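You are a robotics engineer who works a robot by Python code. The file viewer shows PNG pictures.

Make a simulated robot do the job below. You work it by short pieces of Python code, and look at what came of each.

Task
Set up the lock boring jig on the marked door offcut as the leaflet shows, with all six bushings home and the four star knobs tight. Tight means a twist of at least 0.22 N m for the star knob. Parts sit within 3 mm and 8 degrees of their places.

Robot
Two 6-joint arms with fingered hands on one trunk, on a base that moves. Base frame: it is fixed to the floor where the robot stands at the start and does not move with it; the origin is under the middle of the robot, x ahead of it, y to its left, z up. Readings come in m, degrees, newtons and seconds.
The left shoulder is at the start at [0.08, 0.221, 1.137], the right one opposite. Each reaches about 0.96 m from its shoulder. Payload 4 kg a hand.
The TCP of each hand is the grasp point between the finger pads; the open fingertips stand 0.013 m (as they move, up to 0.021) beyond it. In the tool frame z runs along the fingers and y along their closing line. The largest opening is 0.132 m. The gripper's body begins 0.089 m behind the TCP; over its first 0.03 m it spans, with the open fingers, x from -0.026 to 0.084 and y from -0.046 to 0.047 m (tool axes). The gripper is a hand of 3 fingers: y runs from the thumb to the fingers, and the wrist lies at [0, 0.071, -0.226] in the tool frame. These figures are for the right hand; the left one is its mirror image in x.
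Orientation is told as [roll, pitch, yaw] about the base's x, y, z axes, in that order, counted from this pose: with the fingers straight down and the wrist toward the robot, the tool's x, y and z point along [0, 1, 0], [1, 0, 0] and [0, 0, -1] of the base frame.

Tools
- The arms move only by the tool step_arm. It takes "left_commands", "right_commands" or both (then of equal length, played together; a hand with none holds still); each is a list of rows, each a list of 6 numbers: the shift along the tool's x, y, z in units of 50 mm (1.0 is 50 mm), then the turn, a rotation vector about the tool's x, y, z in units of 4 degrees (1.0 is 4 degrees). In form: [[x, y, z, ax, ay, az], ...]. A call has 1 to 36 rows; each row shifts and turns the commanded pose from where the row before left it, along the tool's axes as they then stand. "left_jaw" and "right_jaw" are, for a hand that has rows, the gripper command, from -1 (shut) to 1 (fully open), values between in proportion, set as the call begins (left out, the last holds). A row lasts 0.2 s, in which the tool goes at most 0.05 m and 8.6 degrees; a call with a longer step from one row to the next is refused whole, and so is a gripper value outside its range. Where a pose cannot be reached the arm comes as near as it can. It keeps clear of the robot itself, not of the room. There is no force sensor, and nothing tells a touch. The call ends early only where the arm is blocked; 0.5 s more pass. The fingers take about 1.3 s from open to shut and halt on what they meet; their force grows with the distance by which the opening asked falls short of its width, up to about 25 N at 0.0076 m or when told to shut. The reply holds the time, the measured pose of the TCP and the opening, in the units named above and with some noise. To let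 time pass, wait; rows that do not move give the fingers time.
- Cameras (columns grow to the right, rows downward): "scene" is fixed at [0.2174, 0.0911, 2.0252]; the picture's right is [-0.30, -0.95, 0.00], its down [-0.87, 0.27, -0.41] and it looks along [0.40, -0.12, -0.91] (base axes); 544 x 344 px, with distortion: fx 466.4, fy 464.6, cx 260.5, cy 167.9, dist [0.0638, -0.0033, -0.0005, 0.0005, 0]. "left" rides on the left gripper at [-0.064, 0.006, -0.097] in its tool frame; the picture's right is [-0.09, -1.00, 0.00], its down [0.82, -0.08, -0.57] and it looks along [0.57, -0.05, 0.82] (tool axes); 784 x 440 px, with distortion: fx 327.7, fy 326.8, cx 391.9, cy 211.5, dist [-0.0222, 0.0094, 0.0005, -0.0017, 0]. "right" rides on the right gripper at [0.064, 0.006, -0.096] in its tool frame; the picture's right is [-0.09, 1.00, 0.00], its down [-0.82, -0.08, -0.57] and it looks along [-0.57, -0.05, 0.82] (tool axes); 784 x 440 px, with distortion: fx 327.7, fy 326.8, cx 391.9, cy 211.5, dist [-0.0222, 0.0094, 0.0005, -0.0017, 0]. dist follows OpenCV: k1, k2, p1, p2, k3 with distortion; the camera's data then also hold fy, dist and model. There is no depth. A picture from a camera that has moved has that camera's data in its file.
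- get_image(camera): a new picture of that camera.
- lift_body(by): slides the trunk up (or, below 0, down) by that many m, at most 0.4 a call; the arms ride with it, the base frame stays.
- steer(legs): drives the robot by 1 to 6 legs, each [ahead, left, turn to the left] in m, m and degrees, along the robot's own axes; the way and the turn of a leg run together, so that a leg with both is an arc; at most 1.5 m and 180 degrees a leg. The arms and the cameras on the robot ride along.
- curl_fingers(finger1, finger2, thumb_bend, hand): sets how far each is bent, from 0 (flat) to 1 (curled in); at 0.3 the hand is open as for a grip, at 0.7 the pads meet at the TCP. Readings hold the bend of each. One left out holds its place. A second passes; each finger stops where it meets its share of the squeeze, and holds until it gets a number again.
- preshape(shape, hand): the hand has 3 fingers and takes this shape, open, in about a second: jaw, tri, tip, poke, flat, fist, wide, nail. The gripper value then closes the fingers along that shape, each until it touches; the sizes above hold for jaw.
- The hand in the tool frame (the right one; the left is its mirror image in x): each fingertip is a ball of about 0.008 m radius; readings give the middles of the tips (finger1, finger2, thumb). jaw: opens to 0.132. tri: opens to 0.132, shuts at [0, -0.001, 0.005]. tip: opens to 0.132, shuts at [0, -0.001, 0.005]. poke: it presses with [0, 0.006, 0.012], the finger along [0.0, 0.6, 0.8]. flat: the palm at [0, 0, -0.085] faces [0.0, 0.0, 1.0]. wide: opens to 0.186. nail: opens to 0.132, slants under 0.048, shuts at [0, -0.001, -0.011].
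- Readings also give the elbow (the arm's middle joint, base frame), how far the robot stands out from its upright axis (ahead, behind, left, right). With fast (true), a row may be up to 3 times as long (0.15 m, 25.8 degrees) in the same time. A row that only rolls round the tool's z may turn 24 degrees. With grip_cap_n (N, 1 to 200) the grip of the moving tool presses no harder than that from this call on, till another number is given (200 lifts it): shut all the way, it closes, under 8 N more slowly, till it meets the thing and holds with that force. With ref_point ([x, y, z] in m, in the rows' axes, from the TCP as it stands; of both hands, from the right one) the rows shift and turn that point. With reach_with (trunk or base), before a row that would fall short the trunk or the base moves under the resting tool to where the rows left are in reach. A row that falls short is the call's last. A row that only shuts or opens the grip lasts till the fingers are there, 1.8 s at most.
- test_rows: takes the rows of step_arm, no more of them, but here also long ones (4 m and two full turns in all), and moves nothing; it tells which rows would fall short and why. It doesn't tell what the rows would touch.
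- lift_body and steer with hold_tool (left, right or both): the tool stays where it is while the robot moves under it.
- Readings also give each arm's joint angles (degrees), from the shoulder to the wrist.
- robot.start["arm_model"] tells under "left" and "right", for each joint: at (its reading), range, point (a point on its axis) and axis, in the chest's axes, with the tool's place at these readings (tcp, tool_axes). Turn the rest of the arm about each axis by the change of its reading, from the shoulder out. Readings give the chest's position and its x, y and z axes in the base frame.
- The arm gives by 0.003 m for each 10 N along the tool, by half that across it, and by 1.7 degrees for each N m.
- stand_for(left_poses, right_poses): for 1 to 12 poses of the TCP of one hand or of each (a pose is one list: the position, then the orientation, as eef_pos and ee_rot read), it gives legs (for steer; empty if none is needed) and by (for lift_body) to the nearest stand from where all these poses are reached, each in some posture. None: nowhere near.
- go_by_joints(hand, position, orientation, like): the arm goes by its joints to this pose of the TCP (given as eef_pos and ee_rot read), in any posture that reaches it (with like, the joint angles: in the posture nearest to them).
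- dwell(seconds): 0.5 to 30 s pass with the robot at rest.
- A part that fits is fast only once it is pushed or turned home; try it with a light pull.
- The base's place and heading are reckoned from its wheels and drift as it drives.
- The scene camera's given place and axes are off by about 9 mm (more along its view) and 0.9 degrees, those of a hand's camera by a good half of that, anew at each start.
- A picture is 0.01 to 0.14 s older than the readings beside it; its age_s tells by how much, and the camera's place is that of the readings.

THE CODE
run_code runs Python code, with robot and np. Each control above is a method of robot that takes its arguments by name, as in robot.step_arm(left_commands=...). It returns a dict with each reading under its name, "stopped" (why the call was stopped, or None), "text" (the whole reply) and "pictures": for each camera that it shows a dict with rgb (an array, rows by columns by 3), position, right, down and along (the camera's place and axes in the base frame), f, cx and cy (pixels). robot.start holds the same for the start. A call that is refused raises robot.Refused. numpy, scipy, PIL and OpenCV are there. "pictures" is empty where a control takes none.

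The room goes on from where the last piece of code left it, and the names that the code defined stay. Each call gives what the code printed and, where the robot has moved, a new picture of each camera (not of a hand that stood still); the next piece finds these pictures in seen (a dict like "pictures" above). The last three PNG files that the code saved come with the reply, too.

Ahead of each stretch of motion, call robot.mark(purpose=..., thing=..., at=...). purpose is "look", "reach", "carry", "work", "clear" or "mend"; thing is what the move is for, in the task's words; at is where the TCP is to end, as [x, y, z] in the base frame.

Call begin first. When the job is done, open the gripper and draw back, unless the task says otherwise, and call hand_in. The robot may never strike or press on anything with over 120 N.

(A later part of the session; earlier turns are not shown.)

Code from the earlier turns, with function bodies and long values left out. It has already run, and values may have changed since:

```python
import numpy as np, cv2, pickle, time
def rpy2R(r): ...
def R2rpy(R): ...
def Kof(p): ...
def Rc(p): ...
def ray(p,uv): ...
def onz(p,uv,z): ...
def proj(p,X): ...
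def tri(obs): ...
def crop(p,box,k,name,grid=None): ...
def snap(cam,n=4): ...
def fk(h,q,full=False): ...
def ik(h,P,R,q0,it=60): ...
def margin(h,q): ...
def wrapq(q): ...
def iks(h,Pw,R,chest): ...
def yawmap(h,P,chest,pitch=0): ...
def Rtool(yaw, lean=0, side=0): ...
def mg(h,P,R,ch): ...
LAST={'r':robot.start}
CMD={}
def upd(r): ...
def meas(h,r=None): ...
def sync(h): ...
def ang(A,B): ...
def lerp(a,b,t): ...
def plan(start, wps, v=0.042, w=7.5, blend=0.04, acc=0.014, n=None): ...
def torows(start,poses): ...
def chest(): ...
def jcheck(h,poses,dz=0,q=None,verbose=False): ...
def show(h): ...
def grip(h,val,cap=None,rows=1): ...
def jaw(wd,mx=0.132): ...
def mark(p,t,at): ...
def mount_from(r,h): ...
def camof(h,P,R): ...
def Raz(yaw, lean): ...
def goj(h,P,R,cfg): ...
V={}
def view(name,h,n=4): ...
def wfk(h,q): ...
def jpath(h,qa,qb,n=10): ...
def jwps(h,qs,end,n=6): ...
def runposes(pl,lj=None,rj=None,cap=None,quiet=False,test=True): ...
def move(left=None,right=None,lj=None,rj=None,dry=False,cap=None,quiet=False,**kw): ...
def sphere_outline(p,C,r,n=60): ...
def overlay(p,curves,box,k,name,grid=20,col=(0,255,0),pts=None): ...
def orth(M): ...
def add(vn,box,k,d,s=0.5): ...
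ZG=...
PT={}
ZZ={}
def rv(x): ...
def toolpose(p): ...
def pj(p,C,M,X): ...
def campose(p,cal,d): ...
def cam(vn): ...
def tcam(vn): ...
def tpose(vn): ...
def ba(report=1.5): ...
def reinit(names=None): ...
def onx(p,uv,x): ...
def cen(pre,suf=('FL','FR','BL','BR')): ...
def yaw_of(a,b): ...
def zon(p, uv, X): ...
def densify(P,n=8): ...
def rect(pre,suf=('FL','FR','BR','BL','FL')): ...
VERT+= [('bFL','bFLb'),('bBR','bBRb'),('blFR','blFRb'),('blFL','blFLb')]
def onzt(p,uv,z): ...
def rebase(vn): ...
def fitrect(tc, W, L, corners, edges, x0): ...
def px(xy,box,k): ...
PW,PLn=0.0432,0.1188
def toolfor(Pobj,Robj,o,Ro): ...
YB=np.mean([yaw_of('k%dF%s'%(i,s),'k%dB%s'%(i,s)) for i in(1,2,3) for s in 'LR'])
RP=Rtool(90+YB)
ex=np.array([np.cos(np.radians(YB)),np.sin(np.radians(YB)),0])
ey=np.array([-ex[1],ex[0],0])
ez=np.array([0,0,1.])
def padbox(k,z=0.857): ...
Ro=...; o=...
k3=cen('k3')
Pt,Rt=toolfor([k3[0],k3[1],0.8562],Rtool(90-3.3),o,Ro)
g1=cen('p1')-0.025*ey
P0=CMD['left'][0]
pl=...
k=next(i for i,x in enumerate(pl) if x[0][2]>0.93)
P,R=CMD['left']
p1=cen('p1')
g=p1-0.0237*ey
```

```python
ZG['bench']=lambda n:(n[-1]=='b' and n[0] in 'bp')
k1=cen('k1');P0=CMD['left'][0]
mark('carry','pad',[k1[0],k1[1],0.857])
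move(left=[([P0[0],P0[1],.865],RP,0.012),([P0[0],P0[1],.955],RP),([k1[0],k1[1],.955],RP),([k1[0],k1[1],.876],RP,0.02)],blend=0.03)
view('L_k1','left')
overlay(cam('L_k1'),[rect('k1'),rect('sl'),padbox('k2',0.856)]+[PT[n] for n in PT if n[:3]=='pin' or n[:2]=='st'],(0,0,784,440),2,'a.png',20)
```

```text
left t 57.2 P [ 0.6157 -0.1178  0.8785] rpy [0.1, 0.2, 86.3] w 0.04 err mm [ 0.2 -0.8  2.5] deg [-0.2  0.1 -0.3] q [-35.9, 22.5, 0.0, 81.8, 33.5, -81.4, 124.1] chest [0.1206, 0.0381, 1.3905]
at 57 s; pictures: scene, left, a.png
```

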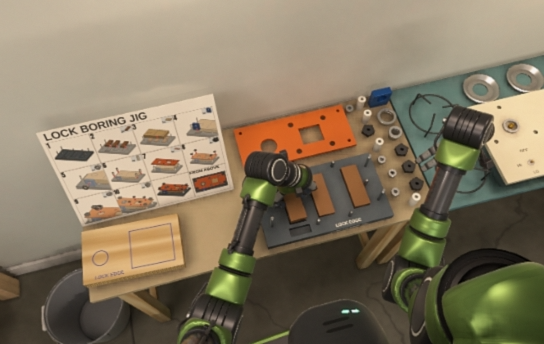

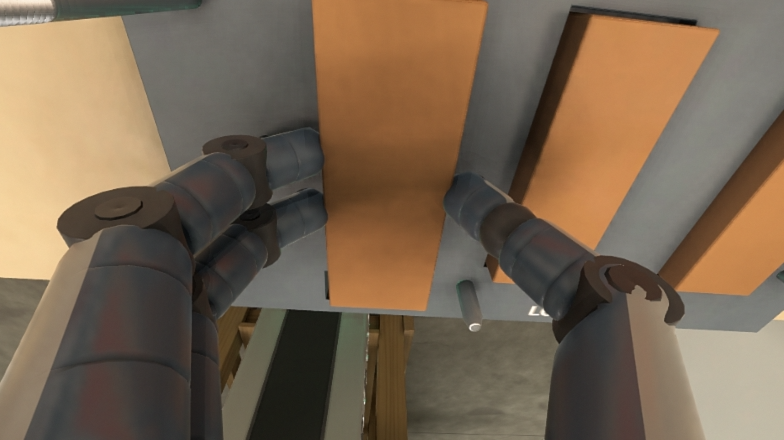

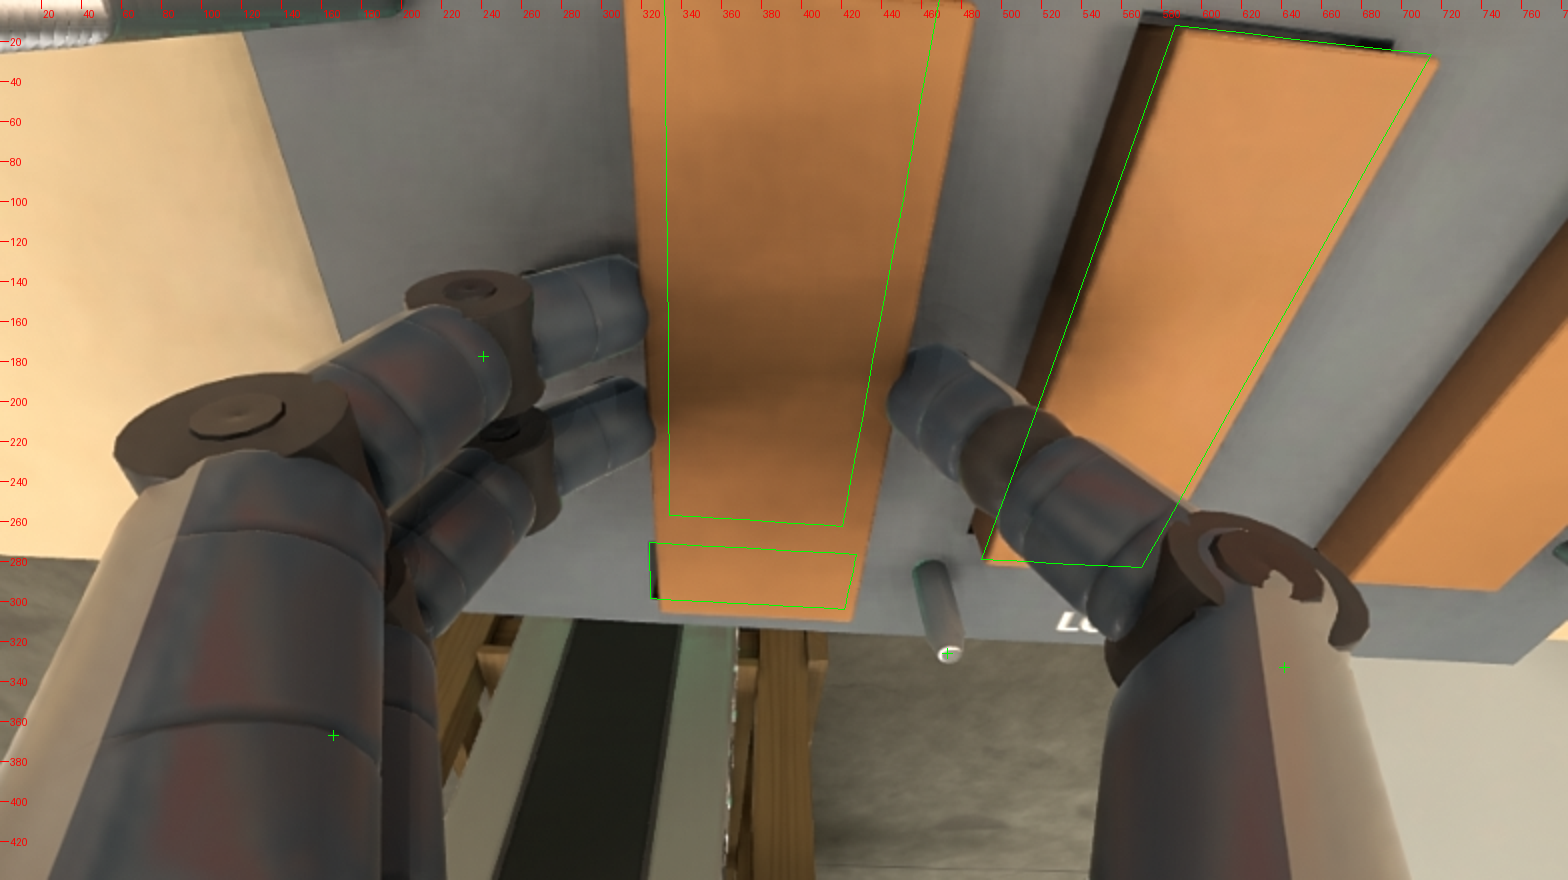

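```python
add('L_k1',(0,0),2,dict(pinFL=(949,655),k2BL=(1142,10),k2BR=(1394,40),slBL=(650,542),slFL=(650,598),bFR=(1514,664),k2FL=(968,533)),0.7)
ba(1.5)
o,Ro=fitrect(tcam('L_k1'),PW,PLn,{(1,1):px((661,612),(0,0),2),(1,-1):px((852,622),(0,0),2),(-1,-1):px((975,3),(0,0),2)},[((1,1),px((626,30),(0,0),2))],np.zeros(6))
k1=cen('k1');P,R=tpose('L_k1');print('pad now',P+R@o,R2rpy(R@Ro),'pocket',k1,yaw_of('k1FL','k1BL'),yaw_of('k1FR','k1BR'))
rebase('L_k1')
Pt,Rt=toolfor([k1[0],k1[1],0.8562],Rtool(90-3.35),o,Ro)
print('pin in tool',Rt.T@(PT['pinL']-Pt))
move(left=[(Pt+[0,0,.011],Rt,0.005),(Pt,Rt,0.004)],blend=0.002)
view('L_k1in','left');view('R_k1in','right')
overlay(cam('L_k1in'),[padbox('k1',0.856),rect('sl'),padbox('k2',0.856)]+[PT[n] for n in PT if n[:3]=='pin' or n[:2]=='st'],(0,0,784,440),2,'a.png',20)
```

```text
cost 72.0 n 470
left [ 4.8 -1.2  1. ] [ 0.26 -0.76 -0.12] sd [0.5 0.4 0.6] [0.08 0.12 0.09]
right [3.6 4.3 4.6] [-0.01 -0.26  0.17] sd [0.5 0.5 0.5] [0.09 0.11 0.09]
scene [-7.1 -0.5 19.1] [ 0.51 -0.39 -0.62] sd [4.1 3.9 2.5] [0.17 0.2  0.08]
  L_k1 [-0.2  0.  -0.4] [ 0.07 -0.02  0.02]
  L_k2 [ 0.3 -0.2 -0.4] [ 0.05 -0.04 -0.05]
  L_k3 [ 0.1 -0.3 -0.1] [-0.02  0.02 -0.  ]
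  L_p1 [0.  0.2 0. ] [ 0.04 -0.01  0.01]
  L_p2 [0.  0.  0.2] [-0.01  0.01 -0.03]
  L_p3 [-0.1 -0.2 -0.1] [-0.02 -0.    0.03]
  L_pads [-0.7 -0.4  0.3] [-0.16 -0.01 -0.04]
  L_up3 [ 0.3 -0.1 -0.1] [ 0.01 -0.02  0.06]
  R_base [-0.1  0.4 -0.3] [-0.03 -0.02  0.  ]
  R_k3 [-0.3  0.4  0.1] [0.09 0.04 0.05]
  R_parts [ 0.2 -0.2  0.1] [-0.05 -0.07 -0.08]
  S [ 0. -0. -0.] [ 0. -0. -0.]
  leaf [0.3 0.3 0.4] [ 0.05  0.04 -0.02]
{'base': 0.8451, 'bench': 0.822, 'pad': 0.8401, 'pin': 0.8727, 'stud': 0.9132, 'orange': 0.8427, 'door': 0.8681, 'bu': 0.8396, 'sp': 0.8678, 'kn': 0.8424, 'bl': 0.885}
  res L_up3 k1FR [-2.5 -0.5]
  res L_up3 k2FR [ 1.5 -0.2]
  tip left [-1.5 -1. ]  tip left [-1.6  0.1]  tip left [-0.2  1.5]  tip right [ 0.2 -4.9]  tip right [-1.8  0.1]  tip right [-1.3  0.8]
fit [0.6 0.8 0.4] [ 0.7 -0.7 -1.4] res [-0.2  0.1  0.1 -0.1 -0.   0.   0.1  0.3 -0.3]
pad now [ 0.6145 -0.1165  0.8776] [-0.5715  0.8044 87.7538] pocket [ 0.6156 -0.1169  0.8451] -3.50086660625333 -3.351098428516166
pin in tool [ 0.0021  0.0521 -0.0155]
left t 58.5 P [ 0.6161 -0.1168  0.8601] rpy [0.4, -0.6, 85.8] w 0.0402 err mm [0.  0.9 3.5] deg [-0.1 -0.3  0.5] q [-36.0, 23.1, 0.0, 77.8, 33.5, -79.7, 122.1] chest [0.1197, 0.0382, 1.3908]
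at 59 s; pictures: scene, left, a.png
```

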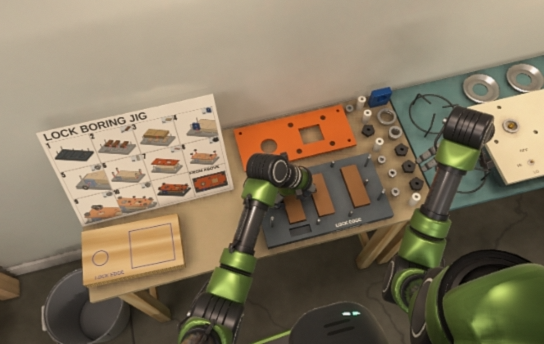

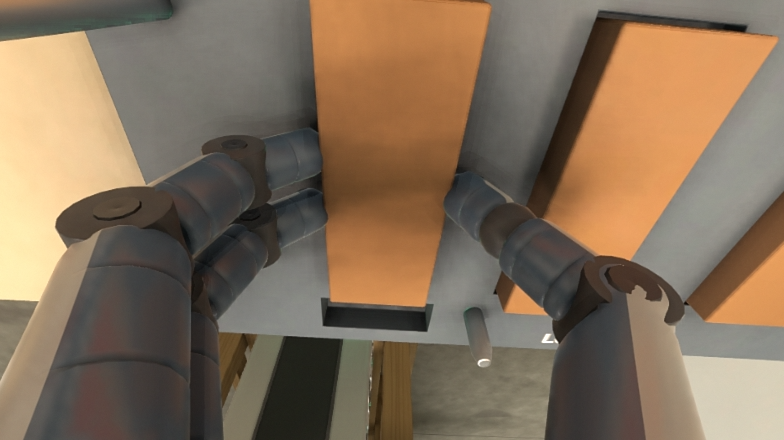

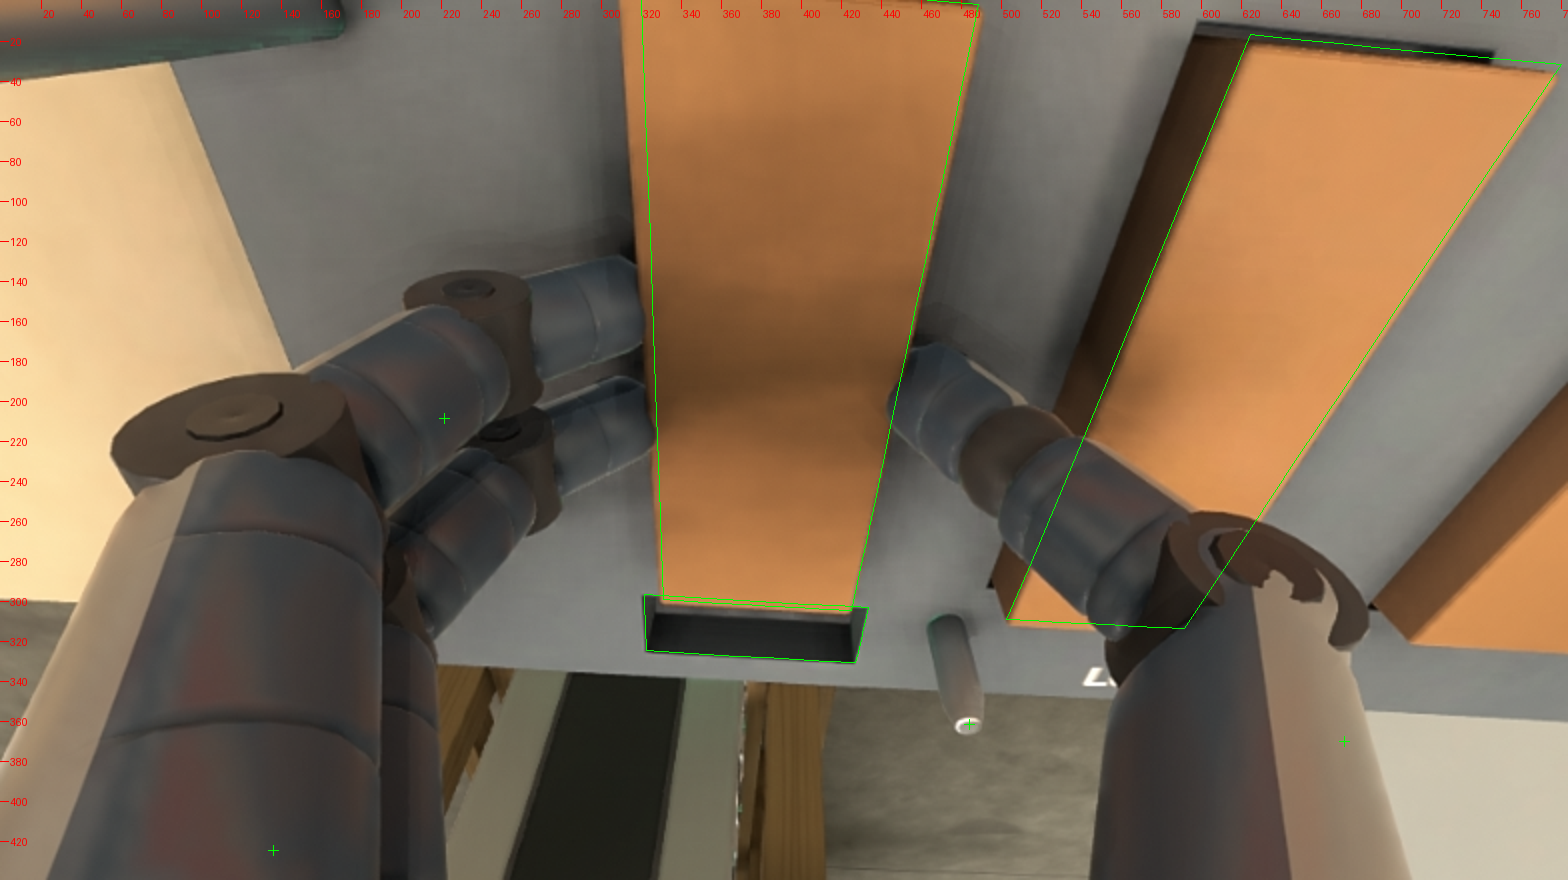

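```python
add('L_k1in',(0,0),2,dict(pinFL=(967,726),k2BL=(1198,20),k2BR=(1496,51),slBL=(642,594),slFL=(645,651),slFR=(856,663),slBR=(868,608),k2FL=(986,587),k3FL=(1366,607)),0.6)
ba(1.5)
crop(V['L_k1in'],(290,0,520,60),7,'a.png',10)
crop(V['L_k1in'],(290,270,470,340),8,'b.png',10)
overlay(cam('R_k1in'),[padbox('k1',0.856),rect('k1')],(690,130,784,240),10,'c.png',10)
```

```text
cost 75.6 n 488
left [ 4.8 -1.2  1. ] [ 0.27 -0.76 -0.12] sd [0.5 0.4 0.6] [0.08 0.12 0.09]
right [3.6 4.4 4.6] [-0.01 -0.26  0.17] sd [0.5 0.5 0.5] [0.09 0.11 0.09]
scene [-7.  -0.6 19.1] [ 0.52 -0.39 -0.62] sd [4.1 3.9 2.5] [0.17 0.2  0.08]
  L_k1 [-0.3  0.2 -0.4] [ 0.06 -0.03  0.01]
  L_k1in [ 0.2 -0.4  0.1] [-0.02  0.01 -0.  ]
  L_k2 [ 0.3 -0.2 -0.4] [ 0.06 -0.03 -0.04]
  L_k3 [ 0.  -0.2 -0.2] [-0.02  0.02 -0.  ]
  L_p1 [-0.   0.2  0. ] [ 0.04 -0.01  0.02]
  L_p2 [0.  0.  0.2] [-0.01  0.01 -0.03]
  L_p3 [-0.1 -0.1 -0.1] [-0.02 -0.    0.03]
  L_pads [-0.7 -0.3  0.3] [-0.17 -0.   -0.03]
  L_up3 [ 0.3 -0.1 -0.1] [ 0.01 -0.02  0.06]
  R_base [-0.1  0.4 -0.3] [-0.04 -0.03  0.01]
  R_k3 [-0.3  0.4  0.1] [0.1  0.04 0.05]
  R_parts [ 0.3 -0.2  0.1] [-0.04 -0.06 -0.07]
  S [-0.  0.  0.] [-0. -0.  0.]
  leaf [0.3 0.2 0.4] [ 0.05  0.04 -0.02]
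{'base': 0.8451, 'bench': 0.822, 'pad': 0.8401, 'pin': 0.8728, 'stud': 0.9132, 'orange': 0.8427, 'door': 0.8681, 'bu': 0.8397, 'sp': 0.8678, 'kn': 0.8425, 'bl': 0.8851}
  res L_up3 k1FR [-2.4 -0.5]
  res L_up3 k2FL [-1.5  0.6]
  res L_up3 k2FR [ 1.5 -0.2]
  tip left [-1.6 -1. ]  tip left [-1.7  0.2]  tip left [-0.3  1.5]  tip right [ 0.1 -5. ]  tip right [-1.9  0.1]  tip right [-1.4  0.8]
at 59 s; pictures: a.png, b.png, c.png
```

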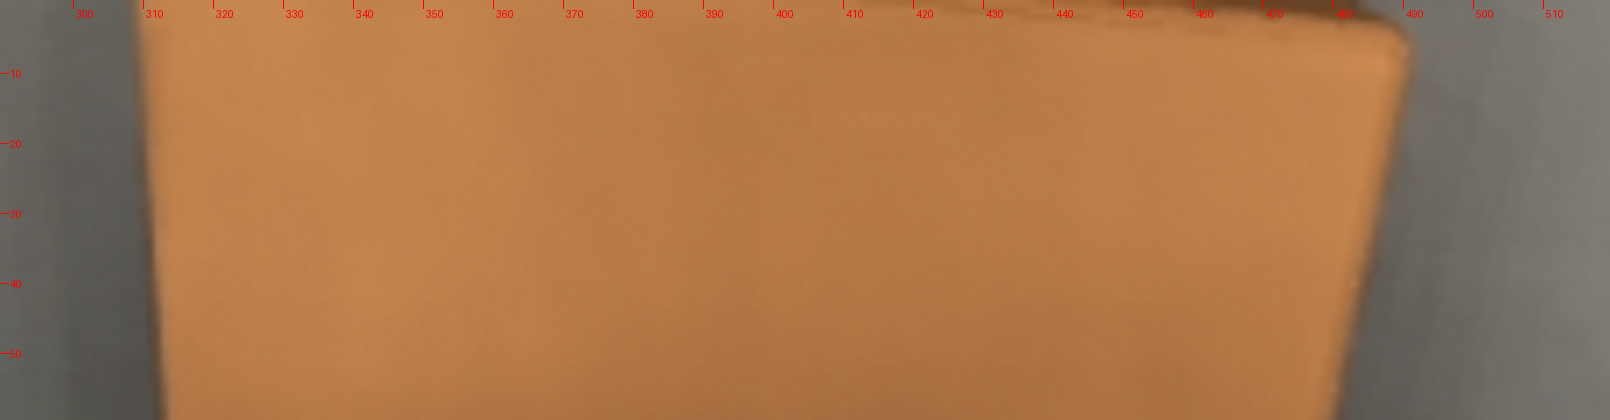

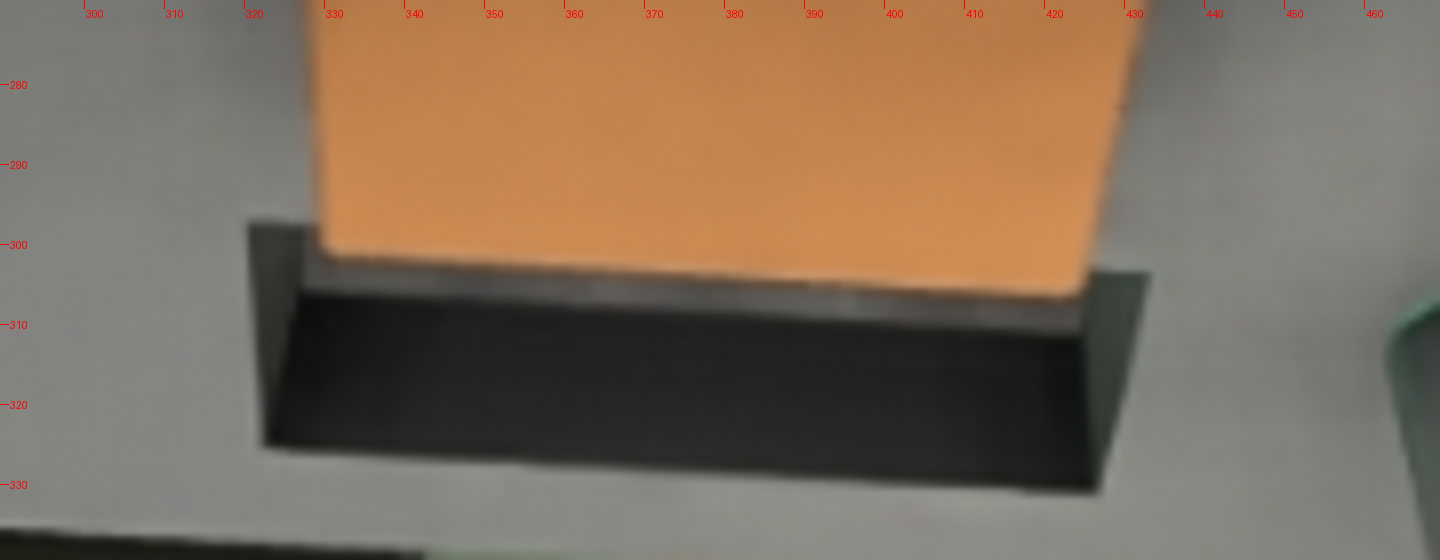

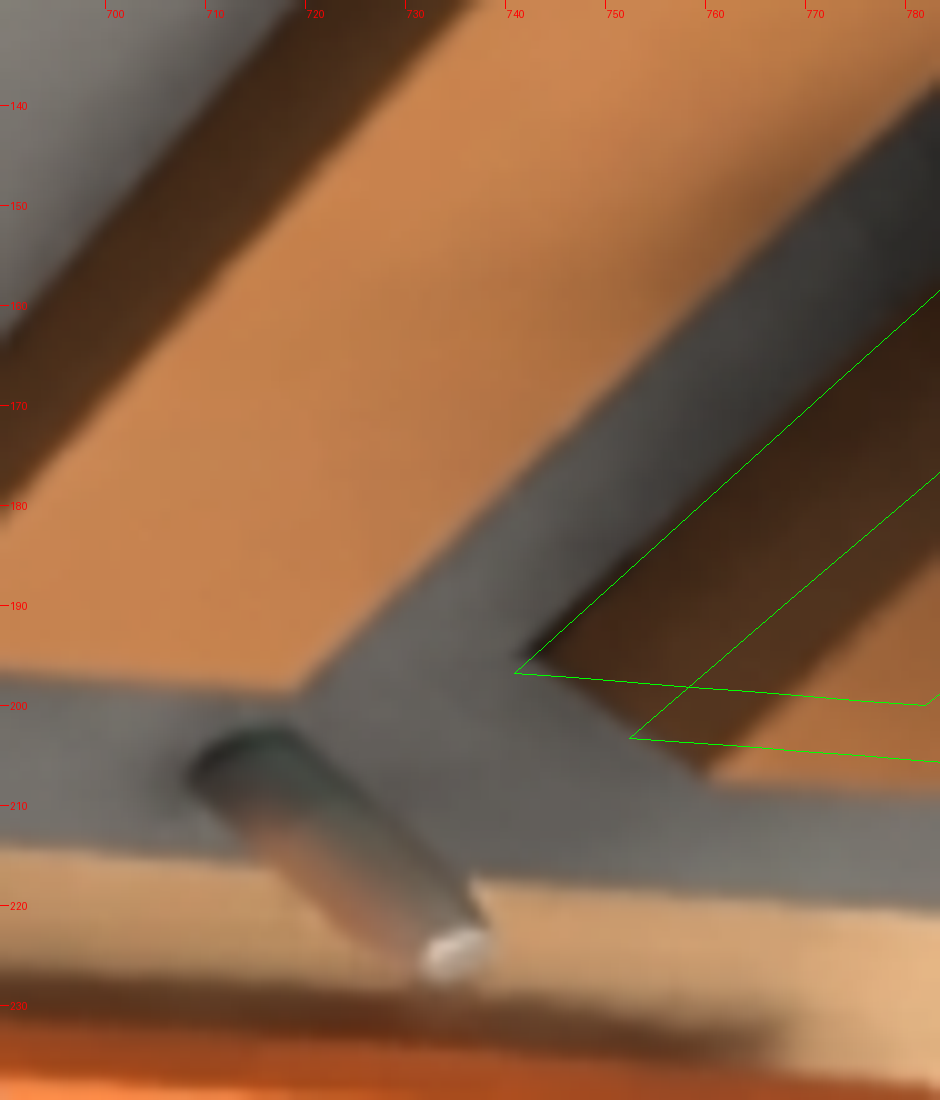

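```python
o,Ro=fitrect(tcam('L_k1in'),PW,PLn,{(1,1):px((323,254),(290,270),8),(1,-1):px((1085,298),(290,270),8),(-1,-1):px((1412,30),(290,0),7)},[((1,1),px((140,20),(290,0),7)),((1,1),px((166,410),(290,0),7))],np.r_[0,0,0,0,-0.06,0])
P,R=tpose('L_k1in');k1=cen('k1')
for sx,sy,n in((1,1,'k1FL'),(1,-1,'k1FR'),(-1,1,'k1BL'),(-1,-1,'k1BR')):
    X=P+R@(o+Ro@[sx*PLn/2,sy*PW/2,0.0175]);print(n,'bottom corner rel',((X-PT[n])@np.array([ex,ey,ez]).T*1000).round(1))
print(R2rpy(R@Ro),P)
```

```text
fit [ 0.8  0.8 -0.4] [ 0.8 -3.7 -1.2] res [ 0.3  0.2 -0.4 -0.1  0.  -0.1 -0.   0.   0.4 -0.1]
k1FL bottom corner rel [ 2.  -1.3 -5.5]
k1FR bottom corner rel [ 2.7  1.3 -5.4]
k1BL bottom corner rel [-0.6 -0.4  1.2]
k1BR bottom corner rel [-0.3  1.9  1.3]
[-3.2399  0.1925 86.9777] [ 0.6163 -0.1173  0.86  ]
at 59 s; pictures: none, as the robot has not moved
```

```python
P0,Rr=CMD['left'];Rn=rv([0,0,np.radians(-0.4)])@rv(ey*np.radians(1.5))@Rr
mark('work','pad',P0)
move(left=[(P0-0.0018*ex-0.0005*ey+[0,0,.003],Rn,0.002),(P0-0.0018*ex-0.0005*ey+[0,0,-.0005],Rn,0.002)],blend=0.0005)
view('L_k1in2','left');view('R_k1in2','right')
overlay(cam('R_k1in2'),[padbox('k1',0.856),rect('k1')],(690,130,784,240),6,'c.png',10)
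```

```text
left t 59.9 P [ 0.6171 -0.117   0.8591] rpy [1.8, -0.7, 85.3] w 0.0407 err mm [2.8 1.1 3. ] deg [ 0.  -0.4  0.4] q [-35.8, 23.7, 0.0, 76.6, 34.2, -80.5, 122.1] chest [0.1201, 0.0376, 1.3913]
at 60 s; pictures: scene, c.png
```

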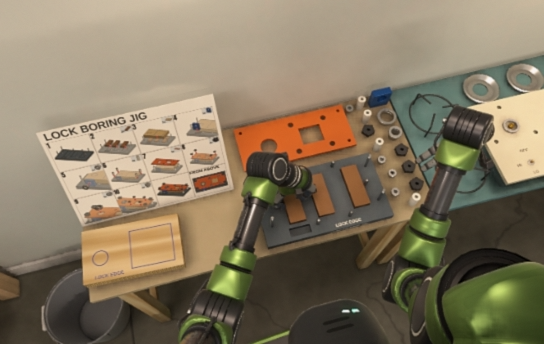

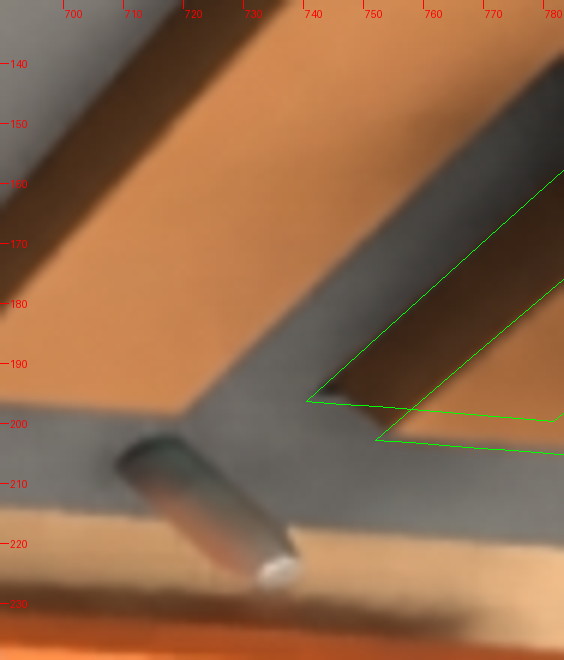

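```python
dc=cen('d');yd=np.mean([yaw_of('dFL','dBL'),yaw_of('dFR','dBR'),yaw_of('dFR','dFL')-90,yaw_of('dBR','dBL')-90]);print(dc,yd,[np.linalg.norm(PT[a]-PT[b]).round(4) for a,b in(('dFL','dBL'),('dFR','dBR'),('dFL','dFR'),('dBL','dBR'))],PT['dFRb'])
pins=np.array([PT[n] for n in('pinL','pinR','pinFL','pinFR','pinBL','pinBR')]);print((pins-cen('k2'))@np.array([ex,ey]).T)
def Rdoor(y,s=25): return rv([0,0,np.radians(y)])@Rtool(180,0,s)
c=chest()[0]
for s in (20,25,30):
    print(s,mg('left',[dc[0],dc[1],.86],Rdoor(yd,s),c),mg('left',[dc[0],dc[1],.96],Rdoor(yd,s),c),mg('left',[.61,-.2,.885],Rdoor(YB,s),c))
qa=np.array(LAST['r']['left_joint angles']);qa=ik('left',np.array([.616,-.117,.95])-c,RP,qa)[0]
qb=iks('left',[dc[0],dc[1]-.03,.95],Rdoor(yd,27),c)[0]
jpath('left',qa,qb)
qv=[-22,-25,0,125,95,0,60]
print();jpath('left',qa,qv,6);jpath('left',qv,qb,6)
```

```text
[0.6187 0.3147 0.8681] -6.789428018098162 [np.float64(0.1401), np.float64(0.1377), np.float64(0.2492), np.float64(0.249)] [0.5355 0.1991 0.8345]
[[ 0.      0.1308]
 [-0.0001 -0.1311]
 [-0.076   0.0302]
 [-0.0762 -0.0599]
 [ 0.0762  0.0396]
 [ 0.0758 -0.0601]]
20 ([-2, 2], [[-2, -5, 111, 167, 64, -11], [-2, -5, 111, -13, -64, 169]]) ([-3, 6], [[-2, -1, 124, 168, 81, -15], [-2, -1, 124, -12, -81, 165]]) ([27, 36], [[-58, 44, 43, 137, 79, 52], [-58, 44, 43, -43, -79, -128]])
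25 ([3, 0], [[-5, -6, 110, 160, 63, -9], [-5, -6, 110, -20, -63, 171]]) ([1, 6], [[-5, -1, 123, 162, 79, -15], [-5, -1, 123, -18, -79, 165]]) ([29, 29], [[-59, 50, 31, 133, 78, 55], [-59, 50, 31, -47, -78, -125]])
30 ([10, -1], [[-8, -6, 109, 153, 62, -6], [-8, -6, 109, -27, -62, 174]]) ([7, 6], [[-8, -2, 122, 156, 78, -14], [-8, -2, 122, -24, -78, 166]]) ([], [])
0.0 [-36.  25.  89.  33. -90. 130.] [ 0.615 -0.117  0.949] [-0.  0. -1.] dev 0.0 maxx 0.699 minz 0.938
0.1 [-33.  22.  92.  45. -73. 116.] [ 0.658 -0.163  0.985] [ 0.21 -0.34 -0.91] dev 0.073 maxx 0.72 minz 0.949
0.2 [-31.  20.  96.  58. -56. 102.] [ 0.704 -0.178  1.047] [ 0.44 -0.57 -0.69] dev 0.147 maxx 0.738 minz 0.994
0.3 [-28.  17.  99.  70. -40.  88.] [ 0.751 -0.151  1.114] [ 0.67 -0.61 -0.43] dev 0.217 maxx 0.771 minz 1.05
0.4 [-26.  14. 102.  82. -23.  74.] [ 0.792 -0.085  1.164] [ 0.85 -0.47 -0.22] dev 0.279 maxx 0.808 minz 1.093
0.5 [-23.  12. 105.  95.  -6.  60.] [0.819 0.006 1.181] [ 0.97 -0.21 -0.15] dev 0.308 maxx 0.832 minz 1.105
0.6 [-21.   9. 108. 107.  11.  46.] [0.824 0.103 1.161] [ 0.97  0.08 -0.24] dev 0.297 maxx 0.855 minz 1.083
0.7 [-18.   7. 111. 119.  28.  32.] [0.804 0.187 1.112] [ 0.85  0.31 -0.43] dev 0.248 maxx 0.854 minz 1.038
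0.8 [-16.   4. 114. 132.  45.  18.] [0.758 0.245 1.05 ] [ 0.62  0.44 -0.65] dev 0.173 maxx 0.827 minz 0.989
0.9 [-14.   1. 118. 144.  62.   4.] [0.693 0.275 0.991] [ 0.34  0.47 -0.81] dev 0.086 maxx 0.774 minz 0.953
1.0 [-11.  -1. 121. 156.  78. -10.] [0.618 0.285 0.949] [ 0.05  0.45 -0.89] dev 0.0 maxx 0.701 minz 0.94

0.0 [-36.  25.  89.  33. -90. 130.] [ 0.615 -0.117  0.949] [-0.  0. -1.] dev 0.0 maxx 0.699 minz 0.938
0.2 [-33.  17.  95.  43. -75. 118.] [ 0.621 -0.134  0.94 ] [ 0.15 -0.28 -0.95] dev 0.021 maxx 0.69 minz 0.909
0.3 [-31.   8. 101.  54. -60. 107.] [ 0.629 -0.133  0.955] [ 0.32 -0.48 -0.82] dev 0.023 maxx 0.679 minz 0.907
0.5 [-29.   0. 107.  64. -45.  95.] [ 0.64  -0.105  0.98 ] [ 0.52 -0.56 -0.65] dev 0.036 maxx 0.665 minz 0.921
0.7 [-27.  -8. 113.  74. -30.  83.] [ 0.648 -0.048  1.005] [ 0.71 -0.5  -0.5 ] dev 0.047 maxx 0.658 minz 0.939
0.8 [-24. -17. 119.  85. -15.  72.] [0.647 0.032 1.018] [ 0.85 -0.32 -0.42] dev 0.037 maxx 0.67 minz 0.949
1.0 [-22. -25. 125.  95.   0.  60.] [0.627 0.126 1.015] [ 0.9  -0.07 -0.44] dev 0.0 maxx 0.666 minz 0.945
0.0 [-22. -25. 125.  95.   0.  60.] [0.627 0.126 1.015] [ 0.9  -0.07 -0.44] dev 0.0 maxx 0.666 minz 0.945
0.2 [-20. -21. 124. 105.  13.  48.] [0.656 0.182 1.024] [ 0.88  0.15 -0.45] dev 0.043 maxx 0.704 minz 0.953
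0.3 [-18. -17. 124. 115.  26.  37.] [0.668 0.231 1.016] [ 0.78  0.33 -0.53] dev 0.061 maxx 0.726 minz 0.948
0.5 [-17. -13. 123. 126.  39.  25.] [0.665 0.267 0.997] [ 0.62  0.44 -0.65] dev 0.059 maxx 0.734 minz 0.938
0.7 [-15.  -9. 122. 136.  52.  14.] [0.653 0.286 0.975] [ 0.43  0.49 -0.76] dev 0.043 maxx 0.731 minz 0.929
0.8 [-13.  -5. 121. 146.  65.   2.] [0.636 0.29  0.958] [ 0.23  0.48 -0.84] dev 0.021 maxx 0.719 minz 0.929
1.0 [-11.  -1. 121. 156.  78. -10.] [0.618 0.285 0.949] [ 0.05  0.45 -0.89] dev 0.0 maxx 0.701 minz 0.94
at 60 s; pictures: none, as the robot has not moved
```

```python
SD=26
RD=Rdoor(yd,SD)
Ph=np.array([dc[0],dc[1]-0.035,.95])
P0=meas('left')[0]
qa=ik('left',np.array([P0[0],P0[1],.975])-c,RP,LAST['r']['left_joint angles'])[0]
qb=iks('left',Ph+[0,-.012,.025],RD,c)[0]
qv=np.array([-22,-20,0,128,95,0,60.])
jpath('left',qa,qv,4);jpath('left',qv,qb,4)
def jl(h,qa,qb,n): return [wfk(h,np.array(qa)+(np.array(qb)-np.array(qa))*t) for t in np.linspace(0,1,n+1)[1:]]
wpD=[(np.array([P0[0],P0[1],.875]),RP,0.015),(np.array([P0[0],P0[1],.975]),RP)]+jl('left',qa,qv,6)+jl('left',qv,qb,6)+[(Ph,RD)]
move(left=wpD,dry=True,v=0.046,w=8.2)
```

```text
0.0 [-36.  27.  91.  33. -93. 132.] [ 0.616 -0.117  0.974] [-0.  0. -1.] dev 0.0 maxx 0.7 minz 0.963
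0.2 [-32.  15. 100.  49. -70. 114.] [ 0.633 -0.145  0.982] [ 0.25 -0.41 -0.87] dev 0.034 maxx 0.691 minz 0.941
0.5 [-29.   3. 110.  64. -47.  96.] [ 0.653 -0.117  1.032] [ 0.55 -0.6  -0.59] dev 0.062 maxx 0.674 minz 0.972
0.8 [-25.  -8. 119.  80. -23.  78.] [ 0.668 -0.023  1.078] [ 0.82 -0.46 -0.35] dev 0.063 maxx 0.677 minz 1.008
1.0 [-22. -20. 128.  95.   0.  60.] [0.654 0.115 1.085] [ 0.94 -0.09 -0.32] dev 0.0 maxx 0.684 minz 1.011
0.0 [-22. -20. 128.  95.   0.  60.] [0.654 0.115 1.085] [ 0.94 -0.09 -0.32] dev 0.0 maxx 0.684 minz 1.011
0.2 [-20. -15. 127. 110.  21.  43.] [0.685 0.199 1.082] [ 0.88  0.23 -0.4 ] dev 0.064 maxx 0.732 minz 1.007
0.5 [-18. -10. 126. 125.  42.  25.] [0.682 0.257 1.043] [ 0.66  0.43 -0.61] dev 0.073 maxx 0.748 minz 0.979
0.8 [-15.  -4. 124. 141.  63.   8.] [0.655 0.276 0.999] [ 0.36  0.47 -0.81] dev 0.043 maxx 0.735 minz 0.958
1.0 [-13.   1. 123. 156.  84.  -9.] [0.618 0.268 0.974] [ 0.05  0.44 -0.9 ] dev 0.0 maxx 0.701 minz 0.965
left rows 30 margin,step,q (np.float64(7.0), np.float64(43.5), array([-11.3,  -1.1,   0. , 120.8, 157. ,  78.9,  -9. ]))
left hand would fall short: row 17, 18, 19, 20, 21, 22, 23, 24 (row 17: the arm can't take that pose from this posture; short by 0.006 m and 1.0 degrees; another posture of the arm reaches the last pose; with reach_with the robot looks for a place from which the rows are in reach)
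left fingertips at the last pose, as now bent (base frame): [[0.592, 0.296, 0.95], [0.59, 0.274, 0.94], [0.646, 0.278, 0.946]]
at 60 s; pictures: scene
```

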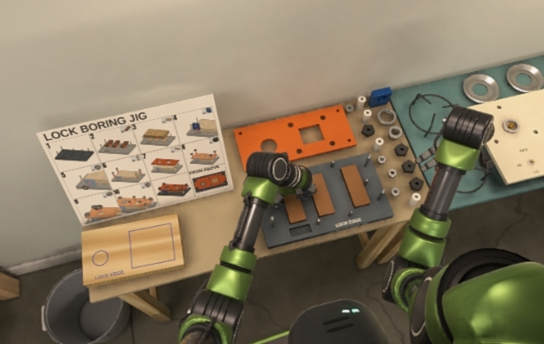

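```python
qb=iks('left',Ph,RD,c)[0]
for qm in ([-27,-18,0,126,72,-28,85],[-26,-22,0,130,72,-28,85]):
    jpath('left',qa,qm,4);jpath('left',qm,qb,8);print()
qm=np.array([-26,-22,0,130,72,-28,85.])
wpD=[(np.array([P0[0],P0[1],.875]),RP,0.015),(np.array([P0[0],P0[1],.975]),RP)]+jl('left',qa,qm,5)
move(left=wpD,dry=True,v=0.046,w=8.2)
```

```text
0.0 [-36.  27.  91.  33. -93. 132.] [ 0.616 -0.117  0.974] [-0.  0. -1.] dev 0.0 maxx 0.7 minz 0.963
0.2 [-33.  15. 100.  43. -77. 120.] [ 0.612 -0.129  0.959] [ 0.16 -0.28 -0.94] dev 0.02 maxx 0.679 minz 0.927
0.5 [-31.   4. 109.  53. -61. 108.] [ 0.607 -0.12   0.973] [ 0.35 -0.49 -0.8 ] dev 0.01 maxx 0.653 minz 0.925
0.8 [-29.  -7. 117.  62. -44.  97.] [ 0.603 -0.082  1.006] [ 0.55 -0.56 -0.61] dev 0.009 maxx 0.623 minz 0.947
1.0 [-27. -18. 126.  72. -28.  85.] [ 0.596 -0.016  1.044] [ 0.75 -0.49 -0.45] dev 0.0 maxx 0.605 minz 0.977
0.0 [-27. -18. 126.  72. -28.  85.] [ 0.596 -0.016  1.044] [ 0.75 -0.49 -0.45] dev 0.0 maxx 0.605 minz 0.977
0.1 [-25. -16. 125.  83. -15.  73.] [0.646 0.028 1.086] [ 0.89 -0.34 -0.32] dev 0.072 maxx 0.662 minz 1.015
0.2 [-23. -14. 125.  93.  -1.  61.] [0.684 0.088 1.107] [ 0.96 -0.13 -0.27] dev 0.123 maxx 0.708 minz 1.032
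0.4 [-21. -12. 124. 104.  12.  50.] [0.705 0.151 1.103] [ 0.94  0.1  -0.31] dev 0.147 maxx 0.742 minz 1.027
0.5 [-19. -10. 123. 114.  25.  38.] [0.711 0.208 1.08 ] [ 0.85  0.29 -0.44] dev 0.144 maxx 0.761 minz 1.006
0.6 [-17.  -8. 123. 125.  39.  26.] [0.702 0.249 1.044] [ 0.69  0.41 -0.59] dev 0.119 maxx 0.766 minz 0.978
0.8 [-15.  -5. 122. 136.  52.  14.] [0.68  0.274 1.005] [ 0.49  0.46 -0.74] dev 0.082 maxx 0.756 minz 0.954
0.9 [-13.  -3. 121. 146.  66.   3.] [0.651 0.282 0.972] [ 0.26  0.46 -0.85] dev 0.04 maxx 0.733 minz 0.94
1.0 [-11.  -1. 121. 157.  79.  -9.] [0.618 0.28  0.949] [ 0.05  0.44 -0.9 ] dev 0.0 maxx 0.701 minz 0.94

0.0 [-36.  27.  91.  33. -93. 132.] [ 0.616 -0.117  0.974] [-0.  0. -1.] dev 0.0 maxx 0.7 minz 0.963
0.2 [-33.  14. 101.  43. -77. 120.] [ 0.608 -0.123  0.956] [ 0.17 -0.28 -0.94] dev 0.02 maxx 0.676 minz 0.924
0.5 [-31.   2. 111.  53. -61. 108.] [ 0.599 -0.109  0.971] [ 0.35 -0.49 -0.8 ] dev 0.016 maxx 0.645 minz 0.923
0.8 [-28. -10. 120.  62. -44.  97.] [ 0.59  -0.067  1.007] [ 0.56 -0.56 -0.61] dev 0.01 maxx 0.609 minz 0.948
1.0 [-26. -22. 130.  72. -28.  85.] [0.578 0.002 1.05 ] [ 0.75 -0.48 -0.45] dev 0.0 maxx 0.588 minz 0.984
0.0 [-26. -22. 130.  72. -28.  85.] [0.578 0.002 1.05 ] [ 0.75 -0.48 -0.45] dev 0.0 maxx 0.588 minz 0.984
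0.1 [-24. -19. 129.  83. -15.  73.] [0.629 0.044 1.091] [ 0.89 -0.33 -0.32] dev 0.071 maxx 0.645 minz 1.019
0.2 [-22. -17. 128.  93.  -1.  61.] [0.668 0.101 1.11 ] [ 0.96 -0.11 -0.27] dev 0.12 maxx 0.693 minz 1.035
0.4 [-20. -14. 127. 104.  12.  50.] [0.691 0.162 1.105] [ 0.94  0.11 -0.31] dev 0.143 maxx 0.728 minz 1.029
0.5 [-19. -12. 125. 114.  25.  38.] [0.699 0.216 1.081] [ 0.85  0.3  -0.44] dev 0.139 maxx 0.75 minz 1.007
0.6 [-17.  -9. 124. 125.  39.  26.] [0.692 0.256 1.044] [ 0.69  0.42 -0.59] dev 0.115 maxx 0.756 minz 0.979
0.8 [-15.  -6. 123. 136.  52.  14.] [0.674 0.277 1.005] [ 0.48  0.47 -0.74] dev 0.078 maxx 0.749 minz 0.954
0.9 [-13.  -4. 122. 146.  66.   3.] [0.648 0.284 0.972] [ 0.26  0.46 -0.85] dev 0.037 maxx 0.73 minz 0.94
1.0 [-11.  -1. 121. 157.  79.  -9.] [0.618 0.28  0.949] [ 0.05  0.44 -0.9 ] dev 0.0 maxx 0.701 minz 0.94

left rows 14 margin,step,q (np.float64(17.0), np.float64(7.6), array([-26., -22.,   0., 130.,  72., -28.,  85.]))
every row is in reach
left fingertips at the last pose, as now bent (base frame): [[0.589, 0.026, 1.032], [0.573, 0.012, 1.021], [0.582, -0.018, 1.069]]
at 60 s; pictures: scene
```

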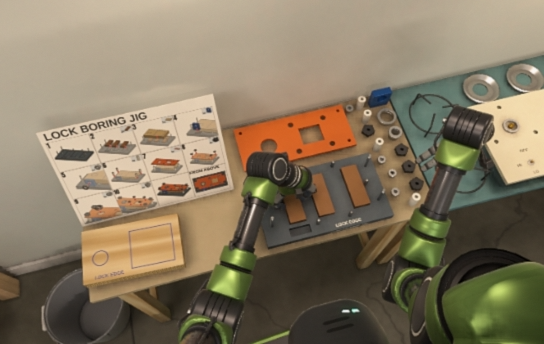

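```python
mark('clear','pad',[P0[0],P0[1],.95])
Pm,Rm=meas('left')
runposes({'left':[(CMD['left'][0]+[0.002,0.0005,0.002],CMD['left'][1])]*3},lj=jaw(0.049),quiet=True)
mark('reach','door offcut',[dc[0],dc[1],.86])
move(left=[(np.array([P0[0],P0[1],.878]),RP,0.015),(np.array([P0[0],P0[1],.96]),RP),wfk('left',qm)],v=0.046,w=8.2)
view('R_after3','right')
goj('left',Ph,RD,1)
r=upd(robot.preshape(shape='wide',hand='left'));print(r['left_width'],r['left_fingertips'],r['left_bend'])
view('L_door','left')
overlay(cam('L_door'),[rect('d'),rect('dq')],(0,0,784,440),2,'a.png',20)
overlay(cam('R_after3'),[padbox('k1',0.856),padbox('k2',0.856),padbox('k3',0.856)],(560,0,784,240),4,'b.png',20)
```

```text
left t 64.3 P [0.5781 0.004  1.0495] rpy [-47.0, 48.3, 92.6] w 0.0494 err mm [0.8 1.4 0.7] deg [ 0.1 -0.1 -0.1] q [-26.4, -22.3, 0.0, 130.4, 71.7, -27.7, 85.0] chest [0.1203, 0.0389, 1.3899]
target q [-12.  -1.   0. 121. 157.  79.  -9.] 7.172576159512573
left t 67.4 P [0.6185 0.2801 0.9507] rpy [-26.1, -0.1, 173.4] w 0.0494 err mm [-0.2  0.4  0.7] deg [0.1 0.1 0.2] q [-11.7, -1.2, 0.0, 121.4, 156.4, 79.5, -8.8] chest [0.1197, 0.0394, 1.3897]
0.1843 [[-0.0122, 0.0994, -0.0103], [0.012, 0.0995, -0.0104], [-0.0001, -0.102, -0.0129]] [0.05, 0.05, 0.17]
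at 68 s; pictures: scene, left, a.png, b.png
```

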